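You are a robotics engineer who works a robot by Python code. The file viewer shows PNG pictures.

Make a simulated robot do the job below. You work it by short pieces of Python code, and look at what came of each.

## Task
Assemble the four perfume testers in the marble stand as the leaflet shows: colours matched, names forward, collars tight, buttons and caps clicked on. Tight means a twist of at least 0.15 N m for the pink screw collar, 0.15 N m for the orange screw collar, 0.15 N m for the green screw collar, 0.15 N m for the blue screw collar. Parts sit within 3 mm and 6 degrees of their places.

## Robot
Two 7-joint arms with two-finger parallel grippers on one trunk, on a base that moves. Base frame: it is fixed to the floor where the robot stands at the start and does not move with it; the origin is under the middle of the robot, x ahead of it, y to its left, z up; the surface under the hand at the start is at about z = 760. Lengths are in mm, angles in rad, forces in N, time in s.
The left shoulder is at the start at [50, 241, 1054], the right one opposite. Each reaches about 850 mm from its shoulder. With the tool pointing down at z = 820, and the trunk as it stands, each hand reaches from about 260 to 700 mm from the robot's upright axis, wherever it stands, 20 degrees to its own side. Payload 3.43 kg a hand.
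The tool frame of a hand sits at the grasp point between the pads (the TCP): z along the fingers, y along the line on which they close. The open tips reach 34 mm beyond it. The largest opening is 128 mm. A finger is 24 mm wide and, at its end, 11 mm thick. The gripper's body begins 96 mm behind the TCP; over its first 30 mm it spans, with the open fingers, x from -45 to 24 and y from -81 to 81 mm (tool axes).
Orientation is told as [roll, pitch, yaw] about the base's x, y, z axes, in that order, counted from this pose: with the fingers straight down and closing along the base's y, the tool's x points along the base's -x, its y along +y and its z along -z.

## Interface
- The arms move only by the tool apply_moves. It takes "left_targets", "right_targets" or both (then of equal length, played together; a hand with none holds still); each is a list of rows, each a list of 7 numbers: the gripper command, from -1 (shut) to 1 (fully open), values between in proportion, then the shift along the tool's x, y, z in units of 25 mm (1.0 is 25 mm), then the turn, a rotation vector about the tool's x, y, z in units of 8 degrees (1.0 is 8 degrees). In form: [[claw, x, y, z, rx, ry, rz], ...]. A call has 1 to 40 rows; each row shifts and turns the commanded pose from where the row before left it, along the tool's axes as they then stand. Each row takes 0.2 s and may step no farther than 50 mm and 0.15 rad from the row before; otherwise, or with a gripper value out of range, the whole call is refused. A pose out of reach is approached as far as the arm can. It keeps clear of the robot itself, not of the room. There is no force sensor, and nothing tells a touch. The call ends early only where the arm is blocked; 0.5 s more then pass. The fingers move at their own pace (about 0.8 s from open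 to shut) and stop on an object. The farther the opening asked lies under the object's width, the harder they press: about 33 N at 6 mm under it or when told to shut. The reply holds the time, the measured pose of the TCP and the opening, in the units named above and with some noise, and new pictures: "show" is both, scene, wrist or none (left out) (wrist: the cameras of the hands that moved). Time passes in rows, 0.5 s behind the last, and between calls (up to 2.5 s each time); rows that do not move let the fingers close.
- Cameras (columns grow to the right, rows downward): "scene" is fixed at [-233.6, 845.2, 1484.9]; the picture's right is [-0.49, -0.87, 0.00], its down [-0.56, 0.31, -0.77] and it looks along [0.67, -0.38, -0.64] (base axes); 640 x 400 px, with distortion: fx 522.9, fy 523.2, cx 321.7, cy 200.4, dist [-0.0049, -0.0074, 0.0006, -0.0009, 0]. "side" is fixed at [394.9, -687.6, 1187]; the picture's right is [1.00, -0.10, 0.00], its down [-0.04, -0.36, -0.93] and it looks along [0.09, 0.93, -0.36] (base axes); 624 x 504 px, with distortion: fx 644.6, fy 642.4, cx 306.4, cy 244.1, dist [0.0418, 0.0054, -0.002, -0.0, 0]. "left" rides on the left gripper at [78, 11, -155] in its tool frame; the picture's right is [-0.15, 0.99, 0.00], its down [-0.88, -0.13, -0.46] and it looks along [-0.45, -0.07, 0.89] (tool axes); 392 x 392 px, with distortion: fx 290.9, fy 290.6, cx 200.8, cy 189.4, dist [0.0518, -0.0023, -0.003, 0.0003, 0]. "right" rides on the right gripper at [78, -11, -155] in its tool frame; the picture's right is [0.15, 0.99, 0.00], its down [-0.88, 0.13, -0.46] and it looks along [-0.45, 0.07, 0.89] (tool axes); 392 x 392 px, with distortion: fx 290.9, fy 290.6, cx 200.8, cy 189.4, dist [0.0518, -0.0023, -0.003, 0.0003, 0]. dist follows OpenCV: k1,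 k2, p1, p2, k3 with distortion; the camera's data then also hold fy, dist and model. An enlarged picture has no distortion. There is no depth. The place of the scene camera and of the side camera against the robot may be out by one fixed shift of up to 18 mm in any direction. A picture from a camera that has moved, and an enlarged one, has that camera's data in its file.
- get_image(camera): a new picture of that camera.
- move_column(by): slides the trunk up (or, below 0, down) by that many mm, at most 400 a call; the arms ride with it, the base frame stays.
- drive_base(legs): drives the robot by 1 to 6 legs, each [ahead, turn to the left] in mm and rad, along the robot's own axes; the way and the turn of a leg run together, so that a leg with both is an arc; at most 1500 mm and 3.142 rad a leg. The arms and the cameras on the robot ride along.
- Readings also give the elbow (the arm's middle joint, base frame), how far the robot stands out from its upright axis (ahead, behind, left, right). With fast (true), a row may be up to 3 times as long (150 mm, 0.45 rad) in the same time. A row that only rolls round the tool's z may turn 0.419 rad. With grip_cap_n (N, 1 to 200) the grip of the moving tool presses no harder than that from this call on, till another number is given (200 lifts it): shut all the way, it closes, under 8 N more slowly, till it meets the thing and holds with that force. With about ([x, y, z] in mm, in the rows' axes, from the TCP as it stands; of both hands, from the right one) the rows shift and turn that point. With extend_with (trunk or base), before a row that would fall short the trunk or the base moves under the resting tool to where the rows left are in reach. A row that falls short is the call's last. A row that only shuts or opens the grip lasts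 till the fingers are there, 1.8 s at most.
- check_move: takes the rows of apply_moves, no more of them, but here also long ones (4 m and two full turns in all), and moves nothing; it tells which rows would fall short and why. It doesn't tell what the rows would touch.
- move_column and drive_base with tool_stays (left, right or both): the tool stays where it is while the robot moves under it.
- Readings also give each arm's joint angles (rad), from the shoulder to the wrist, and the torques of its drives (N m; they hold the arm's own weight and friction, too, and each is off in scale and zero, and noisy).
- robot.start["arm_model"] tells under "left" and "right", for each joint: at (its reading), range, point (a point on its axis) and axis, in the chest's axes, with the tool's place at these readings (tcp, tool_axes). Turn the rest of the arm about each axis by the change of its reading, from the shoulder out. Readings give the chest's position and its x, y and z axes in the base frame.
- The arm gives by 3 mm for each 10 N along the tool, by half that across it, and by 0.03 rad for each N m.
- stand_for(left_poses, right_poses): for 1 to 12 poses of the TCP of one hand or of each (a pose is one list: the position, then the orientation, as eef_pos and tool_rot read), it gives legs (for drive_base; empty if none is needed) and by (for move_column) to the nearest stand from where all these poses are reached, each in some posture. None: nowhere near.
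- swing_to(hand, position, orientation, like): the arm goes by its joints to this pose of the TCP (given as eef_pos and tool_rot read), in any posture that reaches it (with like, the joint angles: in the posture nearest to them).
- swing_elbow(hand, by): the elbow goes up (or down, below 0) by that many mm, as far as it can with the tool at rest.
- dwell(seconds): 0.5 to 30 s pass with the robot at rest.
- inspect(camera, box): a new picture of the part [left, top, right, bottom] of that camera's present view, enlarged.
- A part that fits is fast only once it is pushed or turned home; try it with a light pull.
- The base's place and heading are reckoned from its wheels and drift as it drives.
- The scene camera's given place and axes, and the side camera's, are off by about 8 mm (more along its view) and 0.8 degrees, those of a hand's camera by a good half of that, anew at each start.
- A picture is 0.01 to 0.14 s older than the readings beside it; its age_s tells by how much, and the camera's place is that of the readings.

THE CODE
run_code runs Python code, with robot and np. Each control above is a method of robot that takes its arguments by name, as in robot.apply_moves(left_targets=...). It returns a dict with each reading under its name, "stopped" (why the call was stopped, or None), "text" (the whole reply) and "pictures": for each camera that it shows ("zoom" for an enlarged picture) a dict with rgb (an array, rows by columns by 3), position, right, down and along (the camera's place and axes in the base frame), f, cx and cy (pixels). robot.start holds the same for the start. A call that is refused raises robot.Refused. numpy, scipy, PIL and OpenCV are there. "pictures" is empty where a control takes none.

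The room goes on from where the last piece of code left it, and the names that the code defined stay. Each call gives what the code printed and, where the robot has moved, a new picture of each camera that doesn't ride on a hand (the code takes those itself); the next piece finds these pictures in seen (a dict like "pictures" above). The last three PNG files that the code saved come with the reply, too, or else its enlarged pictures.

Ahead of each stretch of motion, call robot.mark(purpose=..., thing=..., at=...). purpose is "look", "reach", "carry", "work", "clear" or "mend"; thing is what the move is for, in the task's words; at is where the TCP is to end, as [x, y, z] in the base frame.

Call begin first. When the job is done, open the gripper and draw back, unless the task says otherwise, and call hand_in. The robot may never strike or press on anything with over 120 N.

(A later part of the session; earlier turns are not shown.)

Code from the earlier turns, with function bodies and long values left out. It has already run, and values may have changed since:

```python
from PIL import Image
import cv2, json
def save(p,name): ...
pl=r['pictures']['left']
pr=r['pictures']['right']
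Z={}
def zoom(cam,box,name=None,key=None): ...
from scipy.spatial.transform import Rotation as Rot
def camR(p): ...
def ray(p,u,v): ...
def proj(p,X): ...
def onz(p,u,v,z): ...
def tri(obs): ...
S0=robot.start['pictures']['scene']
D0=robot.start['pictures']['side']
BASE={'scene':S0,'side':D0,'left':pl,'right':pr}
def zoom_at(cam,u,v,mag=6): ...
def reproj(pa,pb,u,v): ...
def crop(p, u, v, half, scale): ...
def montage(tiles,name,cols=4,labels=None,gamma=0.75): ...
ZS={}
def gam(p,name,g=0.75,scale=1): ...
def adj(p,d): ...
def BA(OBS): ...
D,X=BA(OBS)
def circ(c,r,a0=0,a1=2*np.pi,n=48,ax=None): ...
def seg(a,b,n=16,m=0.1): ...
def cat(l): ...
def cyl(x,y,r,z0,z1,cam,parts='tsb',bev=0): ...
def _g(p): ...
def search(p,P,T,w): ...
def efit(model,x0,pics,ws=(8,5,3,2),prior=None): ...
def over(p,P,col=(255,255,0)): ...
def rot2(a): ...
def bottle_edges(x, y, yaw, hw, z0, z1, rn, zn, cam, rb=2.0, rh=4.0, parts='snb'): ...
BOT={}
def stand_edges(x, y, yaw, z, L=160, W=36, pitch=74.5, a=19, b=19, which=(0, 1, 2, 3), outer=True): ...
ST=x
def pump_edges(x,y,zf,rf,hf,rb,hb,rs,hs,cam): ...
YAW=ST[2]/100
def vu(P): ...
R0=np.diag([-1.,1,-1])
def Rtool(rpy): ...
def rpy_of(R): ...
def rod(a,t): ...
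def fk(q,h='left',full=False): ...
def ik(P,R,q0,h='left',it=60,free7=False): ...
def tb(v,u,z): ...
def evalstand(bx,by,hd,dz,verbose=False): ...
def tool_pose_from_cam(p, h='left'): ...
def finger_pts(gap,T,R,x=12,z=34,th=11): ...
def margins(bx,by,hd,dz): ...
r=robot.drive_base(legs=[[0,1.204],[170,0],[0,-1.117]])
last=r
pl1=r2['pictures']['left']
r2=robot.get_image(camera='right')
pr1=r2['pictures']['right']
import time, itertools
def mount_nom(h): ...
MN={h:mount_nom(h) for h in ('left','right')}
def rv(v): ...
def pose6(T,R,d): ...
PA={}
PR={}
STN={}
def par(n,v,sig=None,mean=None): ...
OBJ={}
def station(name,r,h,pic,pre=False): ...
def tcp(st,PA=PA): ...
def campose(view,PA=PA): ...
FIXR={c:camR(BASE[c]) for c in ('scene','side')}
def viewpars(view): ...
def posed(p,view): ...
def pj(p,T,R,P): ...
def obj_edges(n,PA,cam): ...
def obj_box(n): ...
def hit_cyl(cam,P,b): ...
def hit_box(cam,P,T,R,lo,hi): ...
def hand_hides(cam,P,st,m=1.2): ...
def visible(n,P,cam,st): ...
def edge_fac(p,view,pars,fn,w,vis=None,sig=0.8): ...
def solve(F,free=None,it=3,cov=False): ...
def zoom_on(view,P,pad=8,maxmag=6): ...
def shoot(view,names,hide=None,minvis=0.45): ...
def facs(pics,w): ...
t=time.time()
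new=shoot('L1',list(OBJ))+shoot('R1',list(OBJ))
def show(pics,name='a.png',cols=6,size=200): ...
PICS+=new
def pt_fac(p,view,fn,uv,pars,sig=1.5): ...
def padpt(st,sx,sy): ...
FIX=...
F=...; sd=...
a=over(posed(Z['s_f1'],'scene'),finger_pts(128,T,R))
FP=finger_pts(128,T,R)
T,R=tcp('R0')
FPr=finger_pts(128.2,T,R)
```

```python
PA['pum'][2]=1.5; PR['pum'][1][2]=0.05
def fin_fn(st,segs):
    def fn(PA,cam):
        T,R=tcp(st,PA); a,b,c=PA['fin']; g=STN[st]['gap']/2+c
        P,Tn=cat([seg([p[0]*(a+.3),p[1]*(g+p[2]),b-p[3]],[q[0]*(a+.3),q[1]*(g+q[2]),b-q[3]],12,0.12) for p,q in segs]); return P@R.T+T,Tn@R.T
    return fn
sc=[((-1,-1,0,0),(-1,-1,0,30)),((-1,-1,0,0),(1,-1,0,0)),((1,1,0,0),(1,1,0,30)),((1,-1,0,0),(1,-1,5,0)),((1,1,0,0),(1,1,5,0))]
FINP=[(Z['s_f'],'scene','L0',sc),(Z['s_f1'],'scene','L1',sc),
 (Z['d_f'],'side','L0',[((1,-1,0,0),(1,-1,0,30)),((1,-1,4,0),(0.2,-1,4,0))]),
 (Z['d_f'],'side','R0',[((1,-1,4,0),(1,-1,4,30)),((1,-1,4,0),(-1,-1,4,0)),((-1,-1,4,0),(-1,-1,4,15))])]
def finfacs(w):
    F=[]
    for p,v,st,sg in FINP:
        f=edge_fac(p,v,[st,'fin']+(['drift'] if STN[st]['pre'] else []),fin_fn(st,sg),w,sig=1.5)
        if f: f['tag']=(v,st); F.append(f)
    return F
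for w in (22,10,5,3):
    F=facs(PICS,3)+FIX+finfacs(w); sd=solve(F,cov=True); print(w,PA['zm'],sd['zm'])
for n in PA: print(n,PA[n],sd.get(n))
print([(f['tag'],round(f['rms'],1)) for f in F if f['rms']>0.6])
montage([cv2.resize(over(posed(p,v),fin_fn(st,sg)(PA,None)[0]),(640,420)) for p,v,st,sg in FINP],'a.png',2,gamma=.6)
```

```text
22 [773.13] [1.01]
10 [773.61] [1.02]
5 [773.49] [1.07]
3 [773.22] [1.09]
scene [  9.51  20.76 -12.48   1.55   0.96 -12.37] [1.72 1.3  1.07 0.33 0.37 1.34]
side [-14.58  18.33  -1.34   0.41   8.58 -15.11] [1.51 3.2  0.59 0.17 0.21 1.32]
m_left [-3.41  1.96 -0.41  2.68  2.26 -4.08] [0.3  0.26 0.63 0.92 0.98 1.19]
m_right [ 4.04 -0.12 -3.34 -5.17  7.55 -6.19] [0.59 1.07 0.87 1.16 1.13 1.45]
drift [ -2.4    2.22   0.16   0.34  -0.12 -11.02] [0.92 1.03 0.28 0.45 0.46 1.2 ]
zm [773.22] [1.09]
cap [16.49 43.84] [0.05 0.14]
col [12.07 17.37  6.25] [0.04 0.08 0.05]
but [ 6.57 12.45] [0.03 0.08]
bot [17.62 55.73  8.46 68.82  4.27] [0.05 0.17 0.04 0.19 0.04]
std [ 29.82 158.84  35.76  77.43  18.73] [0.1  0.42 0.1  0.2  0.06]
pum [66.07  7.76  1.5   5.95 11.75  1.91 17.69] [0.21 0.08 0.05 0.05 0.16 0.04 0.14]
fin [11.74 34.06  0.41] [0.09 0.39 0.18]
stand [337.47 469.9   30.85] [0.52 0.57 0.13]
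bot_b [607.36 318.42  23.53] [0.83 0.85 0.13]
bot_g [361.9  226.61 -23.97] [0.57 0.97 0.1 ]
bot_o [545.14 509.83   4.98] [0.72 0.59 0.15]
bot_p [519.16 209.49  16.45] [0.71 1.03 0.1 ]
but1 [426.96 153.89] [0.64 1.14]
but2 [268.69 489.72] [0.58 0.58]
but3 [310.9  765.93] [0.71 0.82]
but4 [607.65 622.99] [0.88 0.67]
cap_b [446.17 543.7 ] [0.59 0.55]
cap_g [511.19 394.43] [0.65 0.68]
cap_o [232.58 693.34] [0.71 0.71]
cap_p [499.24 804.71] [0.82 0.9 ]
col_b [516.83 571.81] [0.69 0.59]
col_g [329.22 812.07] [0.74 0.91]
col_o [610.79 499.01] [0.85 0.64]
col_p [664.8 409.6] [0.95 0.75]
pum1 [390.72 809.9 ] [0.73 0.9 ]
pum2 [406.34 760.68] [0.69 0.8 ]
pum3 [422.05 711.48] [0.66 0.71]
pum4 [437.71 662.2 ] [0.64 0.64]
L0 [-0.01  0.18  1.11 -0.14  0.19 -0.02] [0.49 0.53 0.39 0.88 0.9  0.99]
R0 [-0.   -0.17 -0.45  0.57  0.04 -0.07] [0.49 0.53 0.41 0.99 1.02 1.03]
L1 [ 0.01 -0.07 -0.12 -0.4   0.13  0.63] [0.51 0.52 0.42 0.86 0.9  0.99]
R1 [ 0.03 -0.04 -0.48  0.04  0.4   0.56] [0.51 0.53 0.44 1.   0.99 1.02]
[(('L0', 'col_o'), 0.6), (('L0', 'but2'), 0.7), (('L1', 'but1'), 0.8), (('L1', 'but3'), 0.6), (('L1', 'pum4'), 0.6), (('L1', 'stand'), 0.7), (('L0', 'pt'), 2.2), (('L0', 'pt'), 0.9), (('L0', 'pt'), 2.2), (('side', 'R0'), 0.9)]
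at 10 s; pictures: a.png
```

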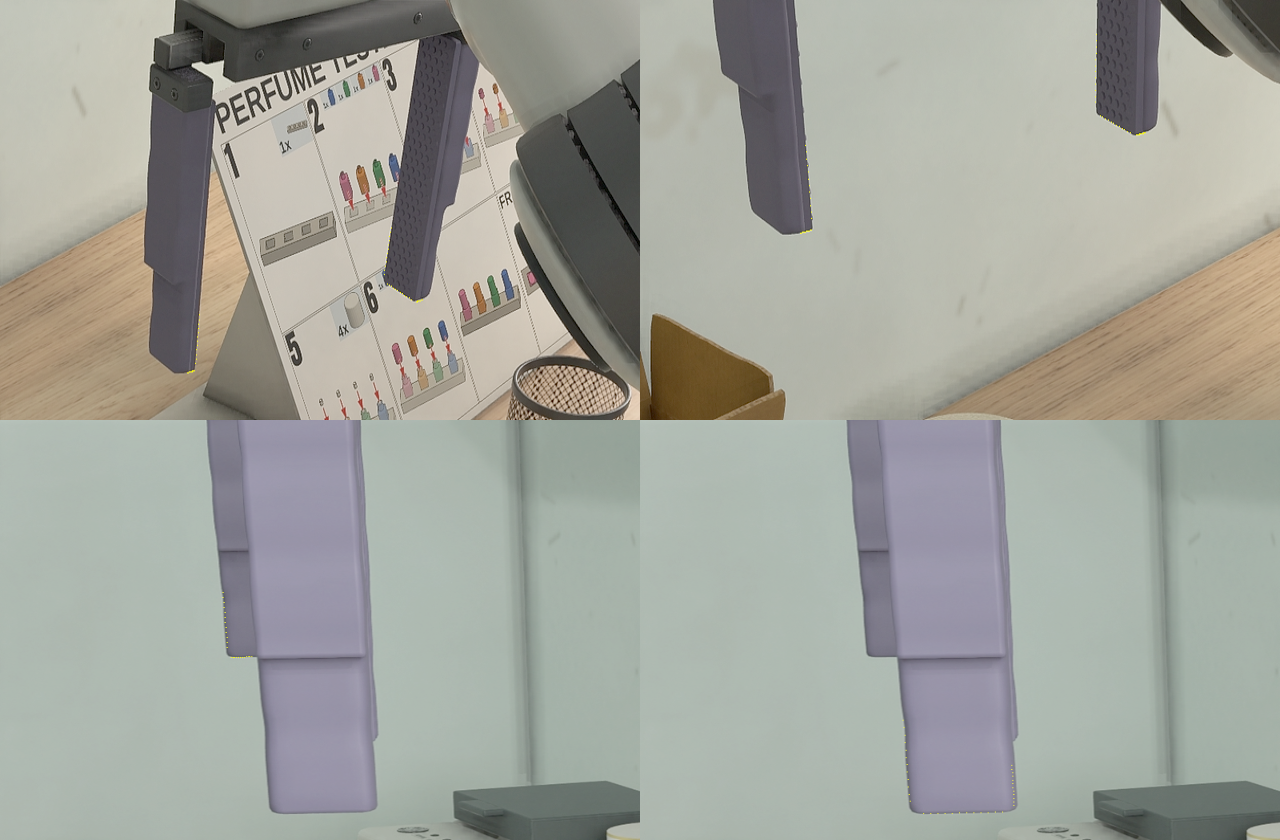

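```python
from scipy.interpolate import PchipInterpolator
CMD={'left':None,'right':None}; GR={'left':1.0,'right':1.0}; LOG=[]
def g_of(mm): return float(np.clip(mm/64-1,-1,1))
def Ryaw(y): return Rtool([0,0,y])
def rows_from(poses,T,R):
    rows=[]
    for P,Q,g in poses:
        rows.append([float(g),*(R.T@(P-T)/25).tolist(),*(np.degrees(Rot.from_matrix(R.T@Q).as_rotvec())/8).tolist()]); T,R=P,Q
    return rows
def bez(pts,n=400,rad=40):
    # polyline with rounded corners
    pts=[np.array(p,float) for p in pts]; out=[pts[0]]
    for i in range(1,len(pts)-1):
        a,b,c=pts[i-1:i+2]; la,lc=np.linalg.norm(b-a),np.linalg.norm(c-b)
        ra=min(rad,la*(0.5 if i>1 else 0.9));rc=min(rad,lc*(0.5 if i<len(pts)-2 else 0.9))
        p,q=b+(a-b)/max(la,1e-6)*ra,b+(c-b)/max(lc,1e-6)*rc
        out+=[(1-t)**2*p+2*t*(1-t)*b+t*t*q for t in np.linspace(0,1,30)]
    out.append(pts[-1]); out=np.array(out); s=np.r_[0,np.cumsum(np.linalg.norm(np.diff(out,axis=0),axis=1)+1e-9)]
    ss=np.linspace(0,s[-1],n); return np.stack([np.interp(ss,s,out[:,k]) for k in range(3)],1),ss
def plan(pts,yaw1=None,grip=None,h='left',turn=(0,0),gspan=(0,0.7),vmax=42,v0=12,v1=8,acc=10,rad=40,wmax=0.14):
    # from the commanded pose through pts; yaw turns between turn[0] mm after the start and turn[1] mm before the end
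    T0,y0=CMD[h]; yaw1=y0 if yaw1 is None else yaw1; g0=GR[h]; g1=g0 if grip is None else grip
    C,s=bez([T0]+list(pts),rad=rad); L=s[-1]
    u=np.clip((s-turn[0])/max(L-turn[0]-turn[1],1e-6),0,1); u=0.6*u+0.4*u*u*(3-2*u); Y=y0+(yaw1-y0)*u
    ds=np.diff(s); v=np.minimum(vmax,wmax*ds/np.maximum(np.abs(np.diff(Y)),1e-9))
    v[0]=min(v[0],v0*0.6); v[-1]=min(v[-1],v1*0.6)
    for i in range(1,len(v)): v[i]=min(v[i],np.sqrt(v[i-1]**2+2*acc*ds[i]))
    for i in range(len(v)-2,-1,-1): v[i]=min(v[i],np.sqrt(v[i+1]**2+2*acc*0.7*ds[i]))
    t=np.r_[0,np.cumsum(ds/v)]; n=max(1,int(np.ceil(t[-1]))); tt=np.linspace(0,t[-1],n+1)[1:]
    Pn=np.stack([np.interp(tt,t,C[:,k]) for k in range(3)],1); Yn=np.interp(tt,t,Y)
    f=np.clip((tt/t[-1]-gspan[0])/(gspan[1]-gspan[0]),0,1)
    G=g0+(g1-g0)*f if abs(g1-g0)*64>3.2*max(1,((f>0)&(f<1)).sum()+1) else np.where(f>0,g1,g0)
    return [(p,y,g) for p,y,g in zip(Pn,Yn,G)]
TILT={'left':np.eye(3),'right':np.eye(3)}
def mkrows(h,ps):
    T,y=CMD[h]; return rows_from([(p,Ryaw(yy),g) for p,yy,g in ps],T,Ryaw(y))
def run(ps,psr=None,check=True,**kw):
    global last
    if psr is not None:
        n=max(len(ps),len(psr)); ps=ps+[ps[-1]]*(n-len(ps)); psr=psr+[psr[-1]]*(n-len(psr))
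    for i in range(0,len(ps),40):
        a=dict(left_targets=mkrows('left',ps[i:i+40]))
        if psr is not None: a['right_targets']=mkrows('right',psr[i:i+40])
        if check:
            c=robot.check_move(**a)['text']
            if c!='every row is in reach': raise RuntimeError(c)
        last=robot.apply_moves(**a,**kw); LOG.append(last)
        for h,q in (('left',ps),('right',psr)):
            if q is not None: e=q[i:i+40][-1]; CMD[h]=(np.array(e[0]),e[1]); GR[h]=e[2]
        if last['stopped']: print(last['text']); raise RuntimeError('stopped: '+str(last['stopped']))
    rep(len(ps)); return last
def rep(n=0):
    T,y=CMD['left']; rp=np.array(last['left_tool_rot']); rp[2]=(rp[2]-y+np.pi)%(2*np.pi)-np.pi
    print('rows',n,'t',last['time'],'cmd',T.round(1),round(np.degrees(y),1),'err',(np.array(last['left_eef_pos'])-T).round(1),(rp*1e3).round(),'gap',last['left_finger_gap'],'q',last['left_joint angles'],'tq',last['left_joint torques'],'chest z',last['chest position'][2])
NST=[1]
def here():
    NST[0]+=1; p=robot.get_image(camera='left')['pictures']['left']; s=station('L%d'%NST[0],last,'left',p); STN[s]['pic']=p; STN[s]['cmd']=(CMD['left'][0].copy(),CMD['left'][1]); return s
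b=PA['bot_o']; y=b[2]/20; tgt=np.array([b[0],b[1],985.])
robot.mark(purpose='reach',thing='orange bottle',at=[b[0],b[1],833])
last=robot.swing_to(hand='left',position=tgt.tolist(),orientation=[0,0,float(y)],like=[1.7,0.85,-1.6,1.45,1.6,-1.6,0.8]); print(last['text'])
CMD['left']=(tgt,y); rep()
s=here(); save(STN[s]['pic'],'a.png'); print(STN[s]['dT'],STN[s]['dr'])
```

```text
time: 13.9
left_eef_pos: [545.3, 510.0, 985.6]
left_tool_rot: [0.003, 0.0, 0.25]
left_finger_gap: 128.0
left_joint angles: [1.649, 0.881, -1.525, 1.522, 1.614, -1.682, 0.81]
left_joint torques: [14.66, -0.6, 5.91, -0.07, -0.04, -0.12, 0.03]
left_elbow: [283.9, 650.6, 1187.4]
right_eef_pos: [427.7, 227.3, 1221.7]
right_tool_rot: [0.002, 0.001, 0.082]
right_finger_gap: 128.2
right_joint angles: [2.19, 0.056, -1.408, 1.286, -1.002, 1.895, -1.761]
right_joint torques: [11.46, 1.52, 4.97, -2.29, 0.11, 0.07, -0.09]
right_elbow: [381.8, -50.4, 1355.6]
trunk travel left (down, up): [-340.0, 61.0]
robot x, y, heading: [60.2, 163.8, 0.08]
stands out: [560.0, 280.0, 531.0, 301.0]
chest position: [61.4, 162.6, 1169.5]
chest axes: [[0.9965, 0.0834, -0.0001], [-0.0834, 0.9965, -0.0001], [0.0001, 0.0001, 1.0]]
rows 0 t 13.9 cmd [545.1 509.8 985. ] 14.3 err [0.2 0.2 0.6] [3. 0. 1.] gap 128.0 q [1.649, 0.881, -1.525, 1.522, 1.614, -1.682, 0.81] tq [14.66, -0.6, 5.91, -0.07, -0.04, -0.12, 0.03] chest z 1169.5
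[ 0.55 -0.64 -2.96] [-1.43  1.49 -0.07]
at 14 s; pictures: scene, side, a.png
```

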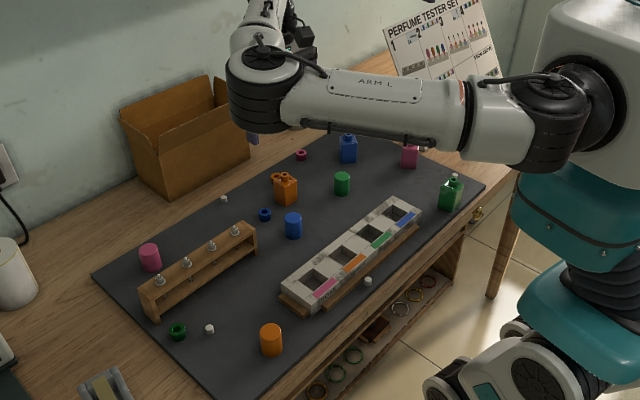

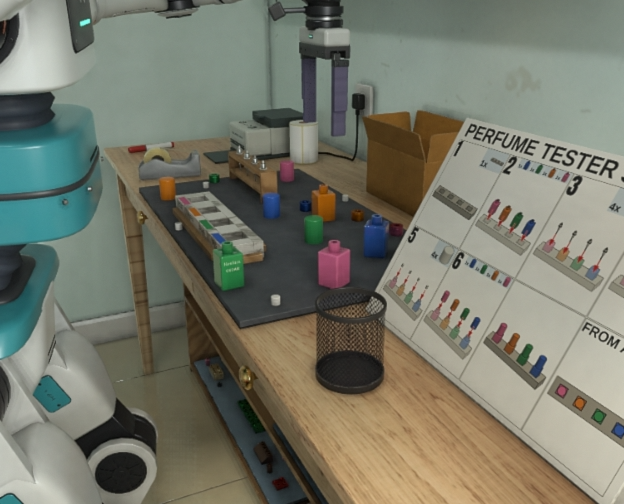

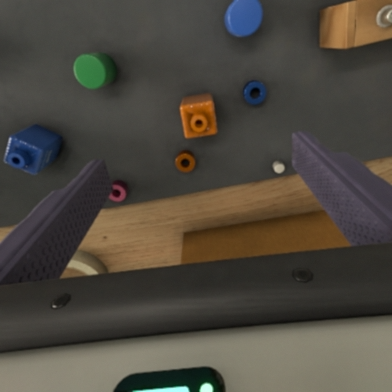

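```python
p=zoom('scene',[400,5,510,85]); gam(p,'b.png',0.8,1.5)
new=shoot('L2',list(OBJ)); PICS+=new
T,R=tcp('L2'); pf=zoom_on('side',finger_pts(128,T,R)[::3]); 
FINP.append((pf,'side','L2',[((1,-1,0,0),(1,-1,0,30)),((1,-1,4,0),(-1,-1,4,0)),((1,1,3,0),(-1,1,3,0)),((1,1,10,3),(1,1,10,30)),((-1,-1,10,3),(-1,-1,10,30))]))
for w in (14,7): solve(facs(PICS[:-len(new)],3)+facs(new,w)+FIX+finfacs(w if w<10 else 8))
for w in (3,2): F=facs(PICS,w)+FIX+finfacs(4); sd=solve(F,cov=True)
for n in ['scene','side','m_left','zm','fin','std','bot','stand','bot_o','L0','L1','L2']: print(n,PA[n],sd.get(n))
print([(f['tag'],round(f['rms'],1)) for f in F if f['rms']>0.6])
show(new)
p,v,st,sg=FINP[-1]; Image.fromarray(over(posed(p,v),fin_fn(st,sg)(PA,None)[0])).save('c.png')
```

```text
scene [  7.68  21.59 -11.54   1.46   0.99 -12.18] [1.45 1.11 0.95 0.32 0.35 1.18]
side [-14.13  14.27  -1.27   0.39   8.62 -14.87] [1.35 2.36 0.58 0.16 0.21 1.16]
m_left [-3.18  1.9  -1.21  2.11  2.75 -4.38] [0.25 0.23 0.55 0.78 0.82 1.08]
zm [771.94] [0.8]
fin [11.72 34.1   0.63] [0.08 0.39 0.15]
std [ 29.93 159.4   35.87  77.68  18.81] [0.09 0.31 0.07 0.15 0.05]
bot [17.69 55.88  8.49 69.04  4.3 ] [0.04 0.14 0.03 0.14 0.03]
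stand [337.49 469.5   30.88] [0.44 0.45 0.12]
bot_o [545.81 509.6    4.96] [0.46 0.43 0.11]
L0 [ 0.06  0.2   0.96 -0.61  0.02  0.  ] [0.49 0.52 0.36 0.81 0.81 0.97]
L1 [ 0.27 -0.17 -0.17 -0.88 -0.2   0.59] [0.43 0.42 0.4  0.75 0.78 0.77]
L2 [-0.29  0.22  0.51  0.95  0.78 -0.03] [0.44 0.42 0.41 0.82 0.82 0.77]
[(('L0', 'col_o'), 0.6), (('L0', 'but2'), 0.7), (('L1', 'but1'), 0.7), (('L2', 'cap_b'), 0.8), (('L0', 'pt'), 1.8), (('L0', 'pt'), 0.8), (('L0', 'pt'), 1.9), (('side', 'L0'), 0.8), (('side', 'R0'), 0.9), (('side', 'L2'), 1.5)]
at 14 s; pictures: b.png, a.png, c.png
```

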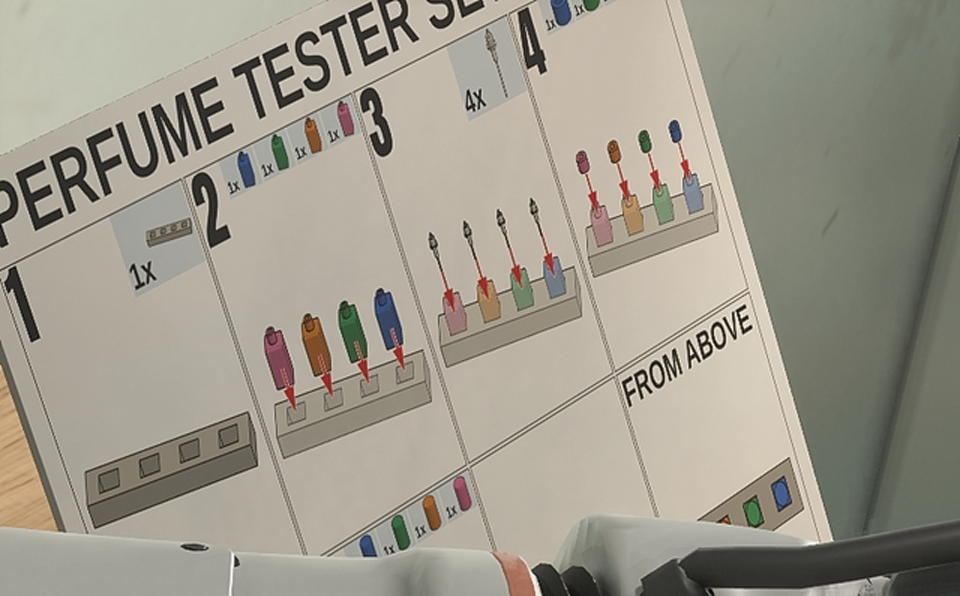

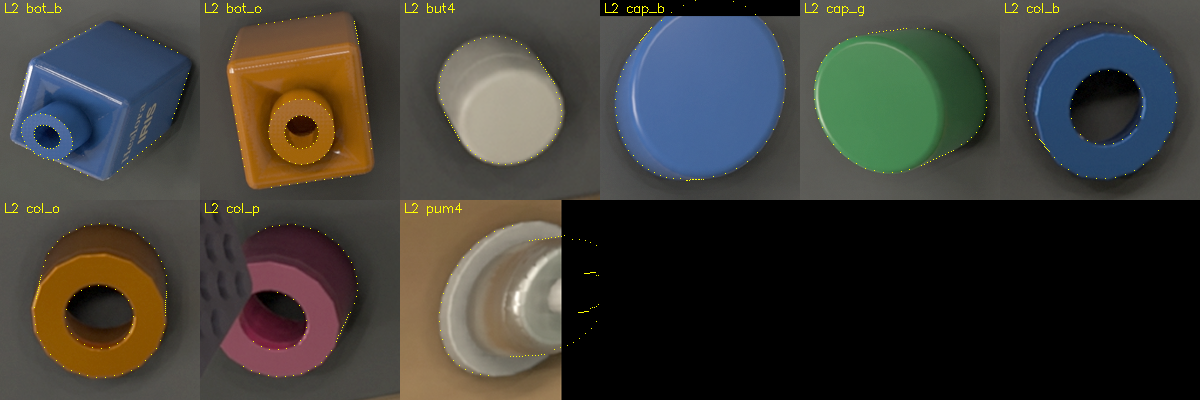

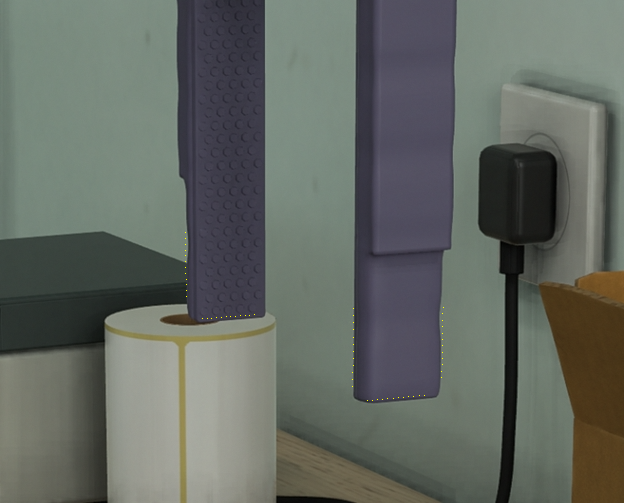

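```python
CMD['right']=(np.array([427.7,227.2,1221.8]),0.083)
def grip_row(g): T,y=CMD['left']; return [(T,y,g)]
def at_end(ps,g,n=1): return ps+[(ps[-1][0],ps[-1][1],g)]*n
b=PA['bot_o']; zm=PA['zm'][0]; tgt=np.array([b[0],b[1],zm+28+34])
ps=plan([tgt],b[2]/20,g_of(60),gspan=(0,0.6),vmax=24,v0=8,v1=5,acc=5)
pr_=plan([[410,-90,1222]],h='right',vmax=48,v0=20,v1=20,acc=16)
print(len(ps),len(pr_))
n=max(len(ps),len(pr_)); ps=ps+[ps[-1]]*(n-len(ps))
robot.mark(purpose='reach',thing='orange bottle',at=tgt.tolist())
run(at_end(ps,-1),pr_); print(last['text'])
s=here(); save(STN[s]['pic'],'a.png'); print(s,STN[s]['dT'],STN[s]['dr'])
```

```text
11 9
rows 12 t 17.1 cmd [545.8 509.6 833.9] 14.2 err [ 1.1 -0.1 -0. ] [-2.  1. -1.] gap 35.4 q [1.391, 0.855, -1.621, 1.471, 1.473, -1.377, 0.792] tq [14.24, 0.71, 5.5, 0.46, 0.05, -0.07, 0.01] chest z 1169.6
time: 17.1
left_eef_pos: [546.9, 509.5, 833.9]
left_tool_rot: [-0.002, 0.001, 0.247]
left_finger_gap: 35.4
left_joint angles: [1.391, 0.855, -1.621, 1.471, 1.473, -1.377, 0.792]
left_joint torques: [14.24, 0.71, 5.5, 0.46, 0.05, -0.07, 0.01]
left_elbow: [286.7, 646.0, 1129.7]
right_eef_pos: [410.1, -89.4, 1222.0]
right_tool_rot: [0.002, 0.001, 0.082]
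right_finger_gap: 128.2
right_joint angles: [2.525, 0.99, -1.759, 1.836, -0.876, 2.007, -2.185]
right_joint torques: [7.05, -6.47, 4.55, -2.36, 0.05, -0.02, -0.05]
right_elbow: [259.5, -313.1, 1319.2]
left joints allow a turn about the tool's z of: [3.665, -2.094]
right joints allow a turn about the tool's z of: [5.411, -0.698]
trunk travel left (down, up): [-340.0, 61.0]
robot x, y, heading: [60.2, 163.8, 0.08]
stands out: [562.0, 280.0, 525.0, 556.0]
chest position: [61.3, 162.5, 1169.6]
chest axes: [[0.9965, 0.0834, 0.0], [-0.0834, 0.9965, 0.0], [0.0, 0.0, 1.0]]
L3 [-0.69  1.38 -1.96] [1.05 2.7  1.91]
at 17 s; pictures: scene, side, a.png
```

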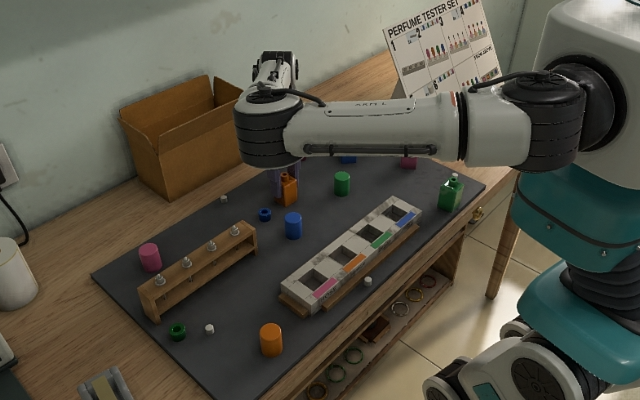

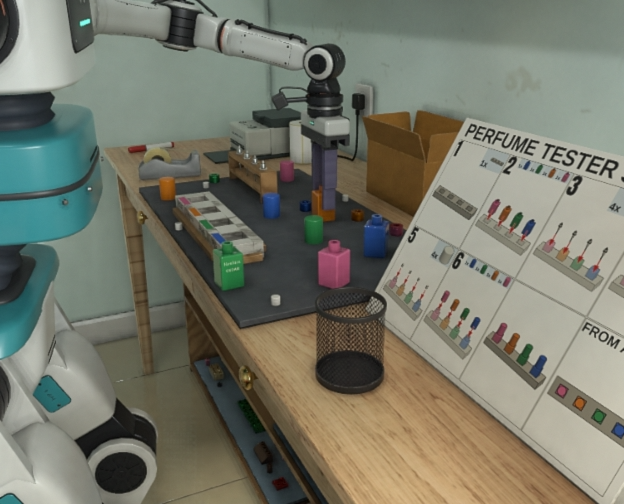

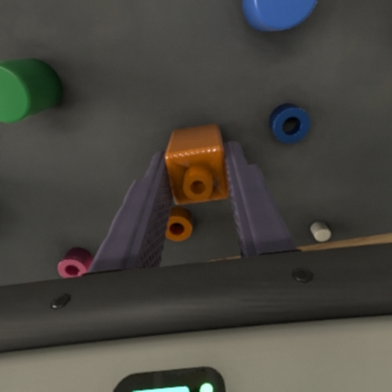

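```python
def loc_edges(g,PA,cam,parts=None):
    d=PA[g]
    if g in('cap','but'): return cyl(0,0,d[0],0,d[1],cam,parts or 'fsb',0.4)
    if g=='col': return cat([cyl(0,0,d[0],0,d[1],cam,parts or 'fsb'),circ([0,0,d[1]],d[2],n=24)])
    if g=='bot': return bottle_edges(0,0,0,d[0],0.7,d[1],d[2],d[3],cam,rh=d[4],parts=parts or 'snb')
    if g=='pum': return pump_edges(0,0,0,*d[1:],cam)
HELD={}
def held_pose(n,st,PA=PA):
    T,R=tcp(st,PA); U=R@R0; x=PA[n]; return T+U@x[:3],U@rv(x[3:6]*1e-3)
def held_fn(n,st):
    T0,U0=held_pose(n,st)
    def fn(PA,cam):
        T,U=held_pose(n,st,PA); P,Tn=loc_edges(HELD[n],PA,U0.T@(cam-T0)); return P@U.T+T,Tn@U.T
    return fn
HP=[] # (pic, view, held name, station)
def heldfacs(hp,w):
    F=[]
    for p,v,n,st in hp:
        f=edge_fac(p,v,[n,HELD[n],st],held_fn(n,st),w,lambda P,cam:visible(None,P,cam,st))
        if f: f['tag']=(v,n); F.append(f)
    return F
def hshoot(n,st,views):
    out=[]
    for v in views:
        p=zoom_on(v,held_fn(n,st)(PA,campose(v)[0])[0],6)
        if p is not None: out.append((p,v,n,st))
    return out
def tile(p,v,P,size=400,pad=25,Q=None):
    q=posed(p,v); uv=proj(q,P if Q is None else Q); H,W=p['rgb'].shape[:2]; uv=uv[(uv[:,0]>0)&(uv[:,0]<W)&(uv[:,1]>0)&(uv[:,1]<H)]
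    if len(uv)==0: uv=np.array([[0,0],[W,H]])
    m=(uv.min(0)+uv.max(0))/2; hf=(uv.max(0)-uv.min(0)).max()/2+pad
    return over(crop(q,m[0],m[1],hf,(size+0.01)/(2*hf)),P)[:size,:size]
def htiles(hp,size=400):
    tl=[]
    for p,v,n,st in hp:
        cam=campose(v)[0]; P=held_fn(n,st)(PA,cam)[0]; tl.append(tile(p,v,P[visible(None,P,cam,st)],size,Q=P))
    return tl
GONE={}
_vis_old=visible
def visible(n,P,cam,st):
    ok=np.ones(len(P),bool); k_=int(st[1:]) if st is not None else 0
    for k in OBJ:
        if k!=n and k!='stand' and BORN.get(k,-1)<=k_<GONE.get(k,9999): ok&=~hit_cyl(cam,P,obj_box(k))
    if st is not None: ok&=~hand_hides(cam,P,st)
    return ok
BORN={}
def present(): return [k for k in OBJ if k not in GONE]
def take(n,st):
    # the part n is now in the hand
    GONE[n]=int(st[1:]); g=OBJ[n]; T,R=tcp(st); U=R@R0; z=PA['zm'][0]+(PA['pum'][0] if g=='pum' else 0)
    x=U.T@(np.r_[PA[n][:2],z]-T); hn='h_'+n; HELD[hn]=g
    par(hn,[x[0],0,x[2],0,0,0],[3,0.15,2,3,20,3]); return hn
hn=take('bot_o','L3'); print(PA[hn])
new=shoot('L3',present()); hp=hshoot(hn,'L3',['L3','side','scene'])
PICS+=new; HP+=hp
for w in (10,5): solve(facs(PICS[:-len(new)],3)+facs(new,w)+FIX+finfacs(4)+heldfacs(HP,w))
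for w in (3,): F=facs(PICS,w)+FIX+finfacs(4)+heldfacs(HP,w); sd=solve(F,cov=True)
for n in ['m_left','zm','fin','std','bot','stand','bot_o','L2','L3',hn]: print(n,PA[n],sd.get(n))
print(held_pose(hn,'L3')[0])
print([(f['tag'],round(f['rms'],1)) for f in F if f['rms']>0.6])
show(new); montage(htiles(hp),'b.png',3)
```

```text
[ -0.73   0.   -60.99   0.     0.     0.  ]
m_left [-3.06  1.87 -1.51  2.04  2.63 -4.6 ] [0.22 0.2  0.49 0.71 0.75 1.04]
zm [771.4] [0.62]
fin [11.7  34.07  0.71] [0.08 0.38 0.13]
std [ 29.96 159.62  35.93  77.81  18.82] [0.08 0.25 0.06 0.12 0.04]
bot [17.72 55.92  8.5  69.12  4.32] [0.03 0.12 0.03 0.12 0.03]
stand [337.26 469.4   30.87] [0.39 0.39 0.11]
bot_o [545.9  509.54   4.96] [0.37 0.35 0.11]
L2 [-0.25  0.18  0.2   0.84  0.78 -0.26] [0.35 0.35 0.31 0.78 0.78 0.67]
L3 [ 0.25  0.03  0.48  0.16 -0.37  0.68] [0.35 0.35 0.43 0.9  0.94 0.71]
h_bot_o [ -0.93   0.01 -61.94  -0.49  -2.06   0.3 ] [0.16 0.11 0.44 1.67 2.08 2.7 ]
[545.81 509.91 771.46]
[(('L0', 'col_o'), 0.6), (('L0', 'but2'), 0.7), (('L1', 'but1'), 0.8), (('L1', 'stand'), 0.7), (('L2', 'cap_b'), 0.8), (('L2', 'cap_g'), 0.6), (('L3', 'but4'), 0.7), (('L3', 'cap_g'), 0.6), (('L3', 'col_b'), 0.6), (('L3', 'col_o'), 0.8), (('L0', 'pt'), 1.8), (('L0', 'pt'), 0.7), (('L0', 'pt'), 0.8), (('L0', 'pt'), 1.7), (('side', 'L0'), 0.8), (('side', 'L2'), 1.5)]
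at 17 s; pictures: a.png, b.png
```

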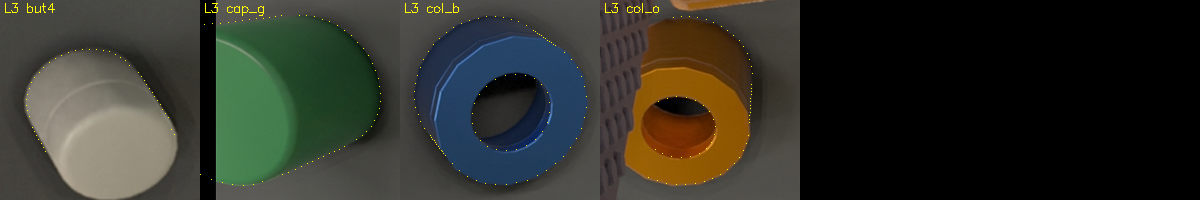

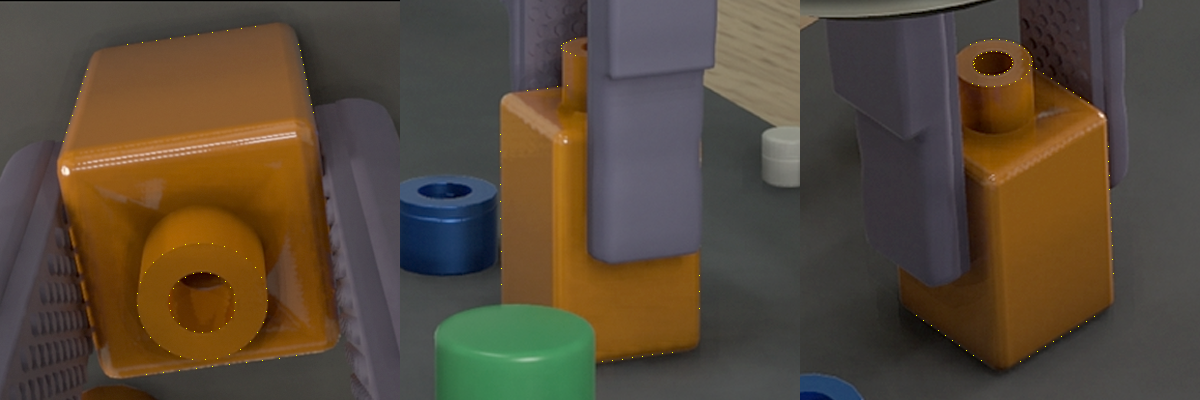

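```python
def pocket(i):
    x=PA['stand']; return x[:2]+rot2(x[2]/100)@[0,(1.5-i)*PA['std'][3]]
def syaw(): return PA['stand'][2]/100
def tcp_for(hn,xy,zb,yaw):
    return np.r_[xy,zb]-Rot.from_euler('z',yaw).as_matrix()@PA[hn][:3]
zs=PA['zm'][0]+PA['std'][0]; yw=syaw()-np.pi
tgt=tcp_for(hn,pocket(1),zs+6,yw); T0=CMD['left'][0]
ps=plan([T0+[0,0,72],[*tgt[:2],T0[2]+72],tgt],yw,turn=(12,8),rad=35)
robot.mark(purpose='carry',thing='orange bottle',at=(tgt-[0,0,26]).tolist())
run(ps); s=here(); save(STN[s]['pic'],'a.png'); print(s,STN[s]['dT'],STN[s]['dr'])
```

```text
rows 25 t 22.5 cmd [324.6 506.2 869.3] -162.3 err [-1.1 -1.  -0. ] [-4.  1.  3.] gap 0.0 q [1.384, 1.461, -1.646, 2.389, 1.363, -1.414, -1.969] tq [5.81, 1.45, 4.29, 0.96, 0.0, 0.04, 0.02] chest z 1168.4
L4 [ 0.67 -0.55 -1.62] [ 1.5  -0.86 -0.32]
at 23 s; pictures: scene, side, a.png
```

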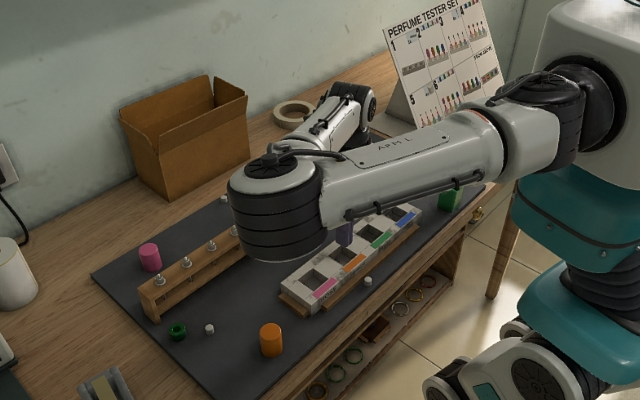

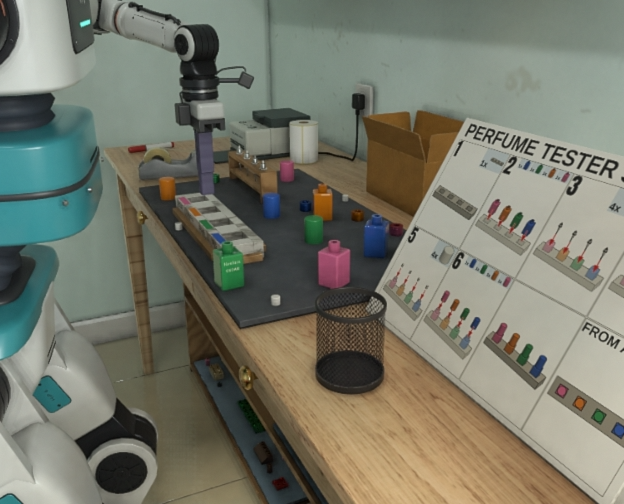

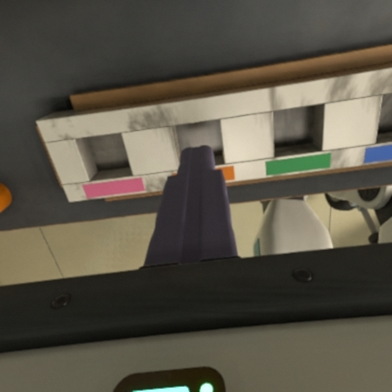

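```python
print(last['text'])
print(np.array([[*p,np.degrees(y),g] for p,y,g in ps]).round(2))
del GONE['bot_o']
pp=shoot('side',['bot_o'])+shoot('scene',['bot_o'])
montage([tile(p,v,obj_edges(n,PA,campose(v)[0])[0],500,60) for p,v,n,st in pp],'a.png',2)
p=zoom('left',[150,110,250,210]); gam(p,'b.png',0.6,1.5)
```

```text
time: 22.5
left_eef_pos: [323.5, 505.2, 869.3]
left_tool_rot: [-0.004, 0.001, -2.83]
left_finger_gap: 0.0
left_joint angles: [1.384, 1.461, -1.646, 2.389, 1.363, -1.414, -1.969]
left_joint torques: [5.81, 1.45, 4.29, 0.96, 0.0, 0.04, 0.02]
left_elbow: [114.6, 718.1, 1155.8]
right_eef_pos: [410.1, -89.5, 1222.0]
right_tool_rot: [0.002, -0.001, 0.082]
right_finger_gap: 128.2
right_joint angles: [2.525, 0.99, -1.759, 1.834, -0.876, 2.009, -2.185]
right_joint torques: [7.06, -6.14, 4.44, -2.11, 0.02, 0.0, -0.04]
right_elbow: [262.9, -311.7, 1320.3]
left joints allow a turn about the tool's z of: [1.047, -4.887]
trunk travel left (down, up): [-340.0, 61.0]
robot x, y, heading: [60.2, 163.8, 0.08]
stands out: [390.0, 280.0, 609.0, 556.0]
chest position: [62.6, 162.6, 1168.4]
chest axes: [[0.9965, 0.0834, 0.0], [-0.0834, 0.9965, 0.0], [0.0, 0.0, 1.0]]
[[ 545.81  509.6   845.15   14.22   -1.  ]
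 [ 545.81  509.6   863.11    7.07   -1.  ]
 [ 545.29  509.6   878.92   -0.74   -1.  ]
 [ 540.91  509.53  892.22   -8.54   -1.  ]
 [ 531.76  509.39  901.22  -16.35   -1.  ]
 [ 520.29  509.21  905.18  -24.15   -1.  ]
 [ 508.69  509.03  905.94  -31.96   -1.  ]
 [ 497.47  508.86  905.94  -39.76   -1.  ]
 [ 486.54  508.69  905.94  -47.57   -1.  ]
 [ 475.83  508.53  905.94  -55.37   -1.  ]
 [ 465.27  508.36  905.94  -63.17   -1.  ]
 [ 454.78  508.2   905.94  -70.98   -1.  ]
 [ 444.32  508.04  905.94  -78.78   -1.  ]
 [ 433.82  507.88  905.94  -86.59   -1.  ]
 [ 423.23  507.71  905.94  -94.39   -1.  ]
 [ 412.49  507.55  905.94 -102.2    -1.  ]
 [ 401.5   507.38  905.94 -110.     -1.  ]
 [ 390.2   507.2   905.94 -117.8    -1.  ]
 [ 378.45  507.02  905.94 -125.61   -1.  ]
 [ 366.11  506.83  905.94 -133.41   -1.  ]
 [ 352.94  506.63  905.6  -141.22   -1.  ]
 [ 339.14  506.42  901.79 -149.02   -1.  ]
 [ 327.95  506.24  890.31 -156.82   -1.  ]
 [ 324.68  506.19  876.73 -162.31   -1.  ]
 [ 324.55  506.19  869.3  -162.31   -1.  ]]
at 23 s; pictures: a.png, b.png
```

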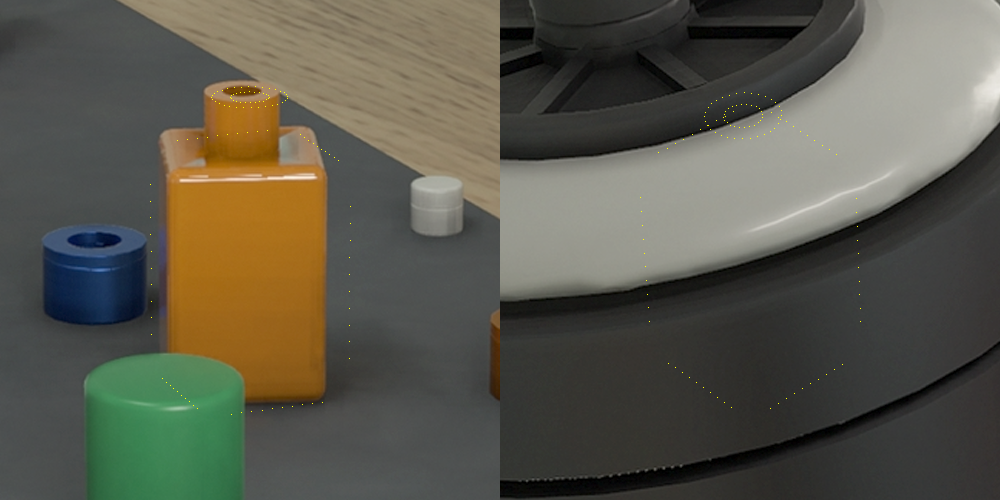

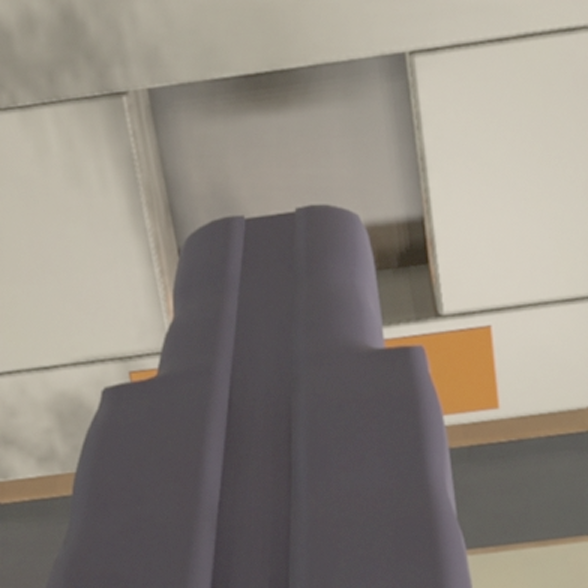

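```python
GONE['bot_o']=3; OBJ['bot_o2']='bot'; BORN['bot_o2']=4; par('bot_o2',[PA['bot_o'][0]-1,PA['bot_o'][1]+1,np.radians(-3.5)*20])
_v2=visible
def visible(n,P,cam,st):
    ok=np.ones(len(P),bool); k_=int(st[1:]) if st is not None else 0
    for k in OBJ:
        if k!=n and k!='stand' and BORN.get(k,-1)<=k_<GONE.get(k,9999): ok&=~hit_cyl(cam,P,obj_box(k))
    if st is not None: ok&=~hand_hides(cam,P,st)
    return ok
pb=shoot('side',['bot_o2'],'L4')
for w in (10,6,3,2): sd=solve(facs(pb,w),free=['bot_o2'],cov=True)
print(PA['bot_o2'],np.degrees(PA['bot_o2'][2]/20),sd)
new=shoot('L4',['stand','but2','cap_o'],minvis=0.3); PICS+=new+pb
def allfacs(w=3,skip=()): 
    ids={id(p[0]) for p in skip}; return facs([p for p in PICS if id(p[0]) not in ids],w)+FIX+finfacs(4)+heldfacs([p for p in HP if id(p[0]) not in ids],w)
for w in (12,6): solve(allfacs(3,new)+facs(new,w))
F=allfacs(); sd=solve(F,cov=True)
for n in ['m_left','zm','fin','std','bot','stand','bot_o2','L2','L3','L4']: print(n,PA[n],sd.get(n))
print([(f['tag'],round(f['rms'],1)) for f in F if f['rms']>0.7])
show(new+pb,cols=3,size=380)
```

```text
[544.83 514.77  -1.37] -3.921233374571749 {'bot_o2': array([0.14, 0.32, 0.3 ])}
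m_left [-2.94  1.83 -1.67  2.    2.53 -4.89] [0.2  0.2  0.48 0.68 0.74 1.01]
zm [771.14] [0.57]
fin [11.7  34.08  0.76] [0.08 0.38 0.12]
std [ 30.01 159.76  35.91  77.87  18.88] [0.08 0.23 0.06 0.11 0.04]
bot [17.74 55.96  8.5  69.17  4.32] [0.03 0.11 0.03 0.11 0.03]
stand [337.09 469.    30.94] [0.32 0.32 0.11]
bot_o2 [544.75 514.63  -1.26] [0.36 0.49 0.26]
L2 [-0.26  0.01  0.06  0.74  0.84  0.04] [0.33 0.33 0.27 0.77 0.77 0.61]
L3 [ 0.23 -0.15  0.24  0.02 -0.34  0.92] [0.33 0.32 0.36 0.9  0.94 0.67]
L4 [ 0.2   0.67  0.38 -0.17  0.23 -0.79] [0.36 0.35 0.35 1.07 1.16 0.77]
[(('L0', 'but2'), 0.7), (('L1', 'but1'), 0.8), (('L2', 'cap_b'), 0.8), (('L3', 'col_o'), 0.7), (('L0', 'pt'), 1.8), (('L0', 'pt'), 0.8), (('L0', 'pt'), 0.7), (('L0', 'pt'), 1.9), (('side', 'L0'), 0.8), (('side', 'L2'), 1.4)]
at 23 s; pictures: a.png
```

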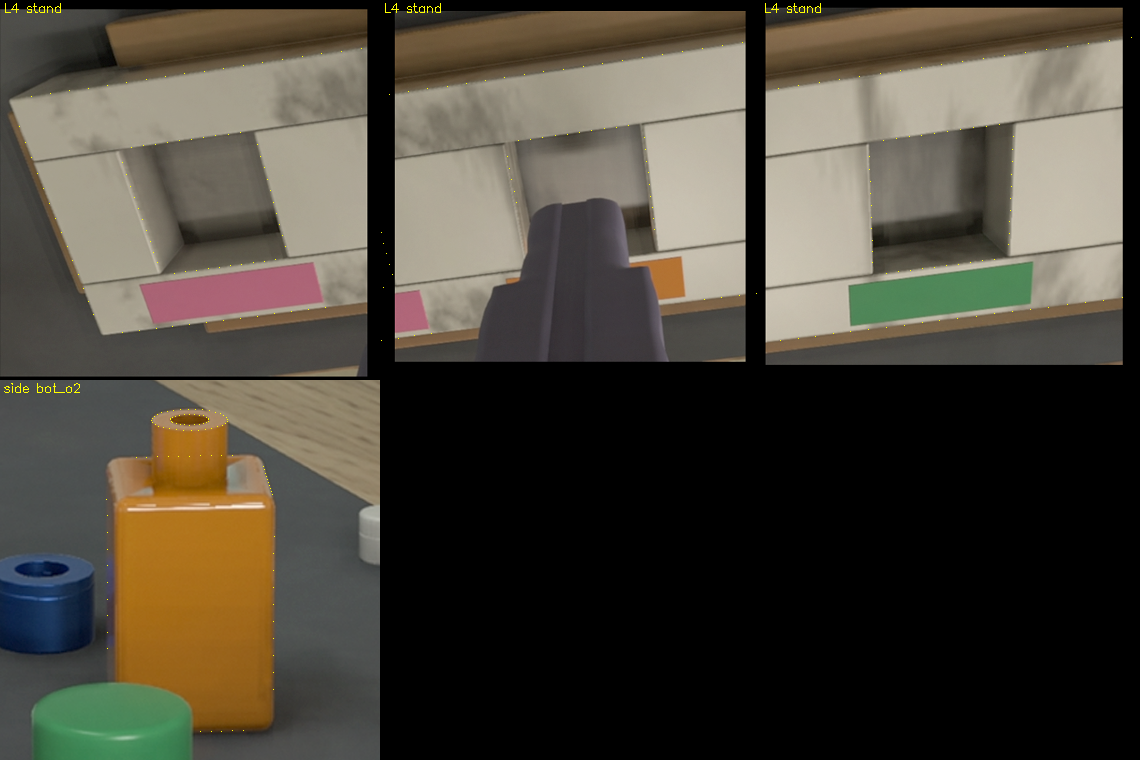

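```python
Sa=posed(S0,'scene');Da=posed(D0,'side')
print('leaflet top-left',tri([(Sa,383,29),(Da,467,118)]))
print('leaflet bottom-left',tri([(Sa,425,150),(Da,366,320)]), onz(Sa,425,150,762), onz(Sa,364,123,762))
print('pot top',tri([(Sa,495,111),(Da,350,305)]))
print('carton front top corners',tri([(Sa,247,96),(Da,424,135)]),tri([(Sa,160,145),(Da,363,116)]), 'bottom',onz(Sa,250,156,761),onz(Sa,168,201,761),vu(onz(Sa,250,156,761)),vu(onz(Sa,168,201,761)))
print('carton flap',[ (lambda o,d:(o+d*(zz-o[2])/d[2]).round())(*ray(Sa,243,91)) for zz in (880,900,920)])
```

```text
leaflet top-left (array([ 696.66,  176.83, 1024.  ]), [0.2, 0.2])
leaflet bottom-left (array([557.51, 122.71, 755.95]), [5.9, 5.9]) [559.35 126.2  762.  ] [737.22 185.18 762.  ]
pot top (array([503.51, -24.05, 852.97]), [1.2, 1.2])
carton front top corners (array([734.22, 501.2 , 930.21]), [3.2, 3.2]) (array([657.28, 717.75, 925.82]), [8.5, 8.5]) bottom [748.74 502.81 761.  ] [681.85 722.96 761.  ] [401.34 -98.5 ] [407.2  131.52]
carton flap [array([843., 468., 880.]), array([807., 481., 900.]), array([771., 495., 920.])]
at 23 s; pictures: none, as the robot has not moved
```

```python
b=PA['bot_p']; zm=PA['zm'][0]; tgt=np.array([b[0],b[1],zm+24+34]); yw=b[2]/20-np.pi; T0=CMD['left'][0]
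print(np.degrees(yw))
ps=plan([T0+[25,-38,40],[*tgt[:2],912],tgt],yw,g_of(60),turn=(10,90),gspan=(0,0.4),rad=32,v1=6)
robot.mark(purpose='reach',thing='pink bottle',at=tgt.tolist())
run(at_end(ps,-1,4))
s=here(); hn=take('bot_p',s); hp0=hshoot(hn,s,[s,'side']); new=shoot(s,present())
robot.mark(purpose='carry',thing='pink bottle',at=[*pocket(0),839])
run(plan([tgt+[0,0,14]],vmax=6,v0=4,v1=4,acc=3))
s2=here(); hp1=hshoot(hn,s2,[s2,'side'])
montage(htiles(hp0+hp1),'a.png',2)
```

```text
-132.83658136236235
rows 19 t 27.1 cmd [520.  207.3 829.1] -132.8 err [ 1.2  1.4 -2. ] [ 0. -3.  0.] gap 35.6 q [1.408, 0.195, -1.682, 1.433, 1.435, -1.407, -1.145] tq [15.11, -0.51, 5.51, 0.75, -0.02, -0.03, -0.04] chest z 1166.5
rows 4 t 28.4 cmd [520.  207.3 843.1] -132.8 err [1.4 0.7 0.4] [ 0. -3.  0.] gap 35.6 q [1.431, 0.202, -1.665, 1.45, 1.45, -1.433, -1.138] tq [16.17, -0.97, 6.16, 0.42, 0.09, -0.12, -0.04] chest z 1166.5
at 28 s; pictures: scene, side, a.png
```

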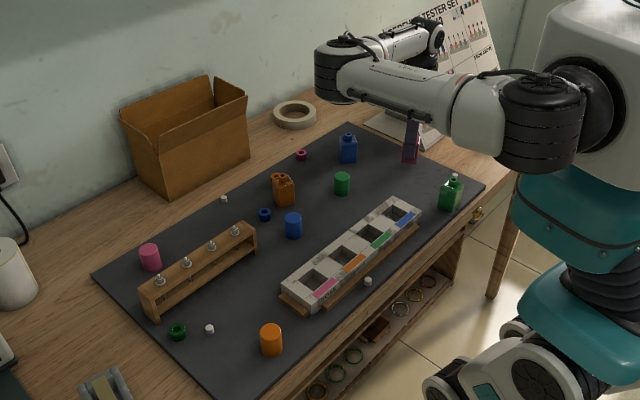

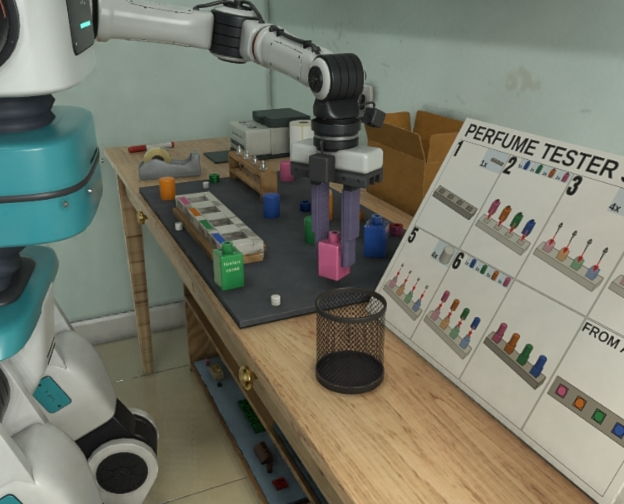

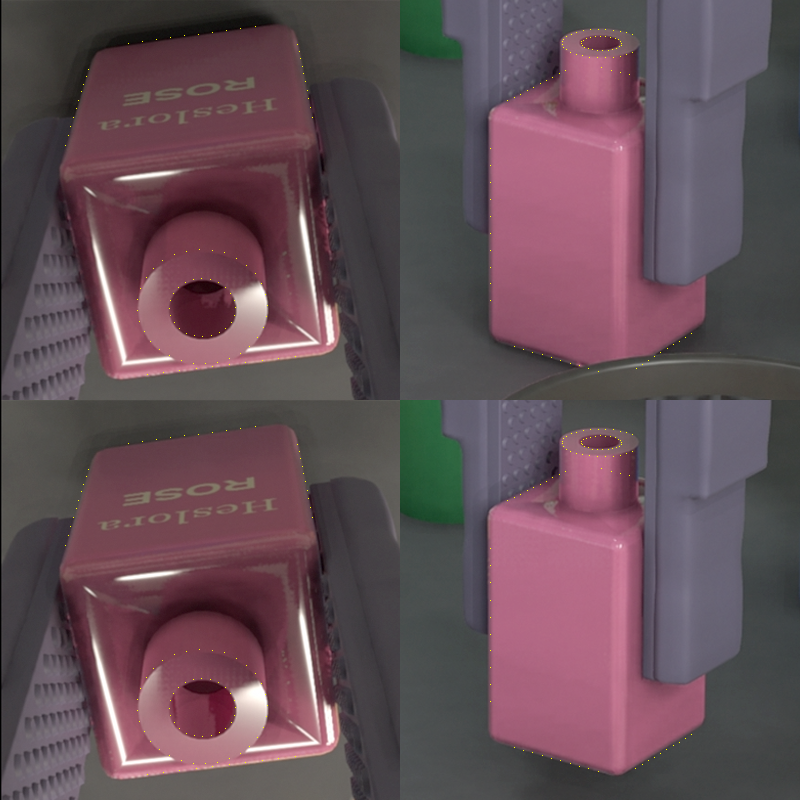

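```python
PICS+=new; HP+=hp0+hp1
for w in (8,): solve(allfacs(3,new+hp0+hp1)+facs(new,w)+heldfacs(hp0+hp1,w))
F=allfacs(); sd=solve(F,cov=True)
for n in ['m_left','zm','stand',s,s2,hn]: print(n,PA[n],sd.get(n))
zs=PA['zm'][0]+PA['std'][0]; yw=syaw()
tgt=tcp_for(hn,pocket(0),zs+6,yw); T0=CMD['left'][0]
ps=plan([[*T0[:2],900],[*tgt[:2],900],tgt],yw,turn=(15,20),rad=32,v0=8,acc=6,v1=6)
run(ps); s=here(); save(STN[s]['pic'],'a.png')
```

```text
m_left [-2.9   1.8  -1.79  1.97  2.54 -4.92] [0.2  0.18 0.45 0.66 0.74 0.94]
zm [770.93] [0.5]
stand [337.04 468.9   30.94] [0.29 0.3  0.1 ]
L5 [ 0.01  0.09  0.08 -0.01 -0.07  0.02] [0.33 0.55 0.39 1.19 1.17 1.2 ]
L6 [-0.1   0.14  0.17 -0.01 -0.08  0.02] [0.33 0.55 0.38 1.19 1.17 1.2 ]
h_bot_p [  1.03   0.04 -56.05   0.95   2.1   -0.02] [0.16 0.1  0.49 1.34 1.82 2.6 ]
rows 26 t 34.0 cmd [300.5 579.9 863. ] 17.7 err [-0.1 -0.9  0.3] [-1.  2. -2.] gap 35.6 q [1.339, 1.712, -1.623, 2.321, 1.4, -1.34, 0.852] tq [3.98, 2.59, 4.79, 1.17, 0.01, -0.05, -0.05] chest z 1166.8
at 34 s; pictures: scene, side, a.png
```

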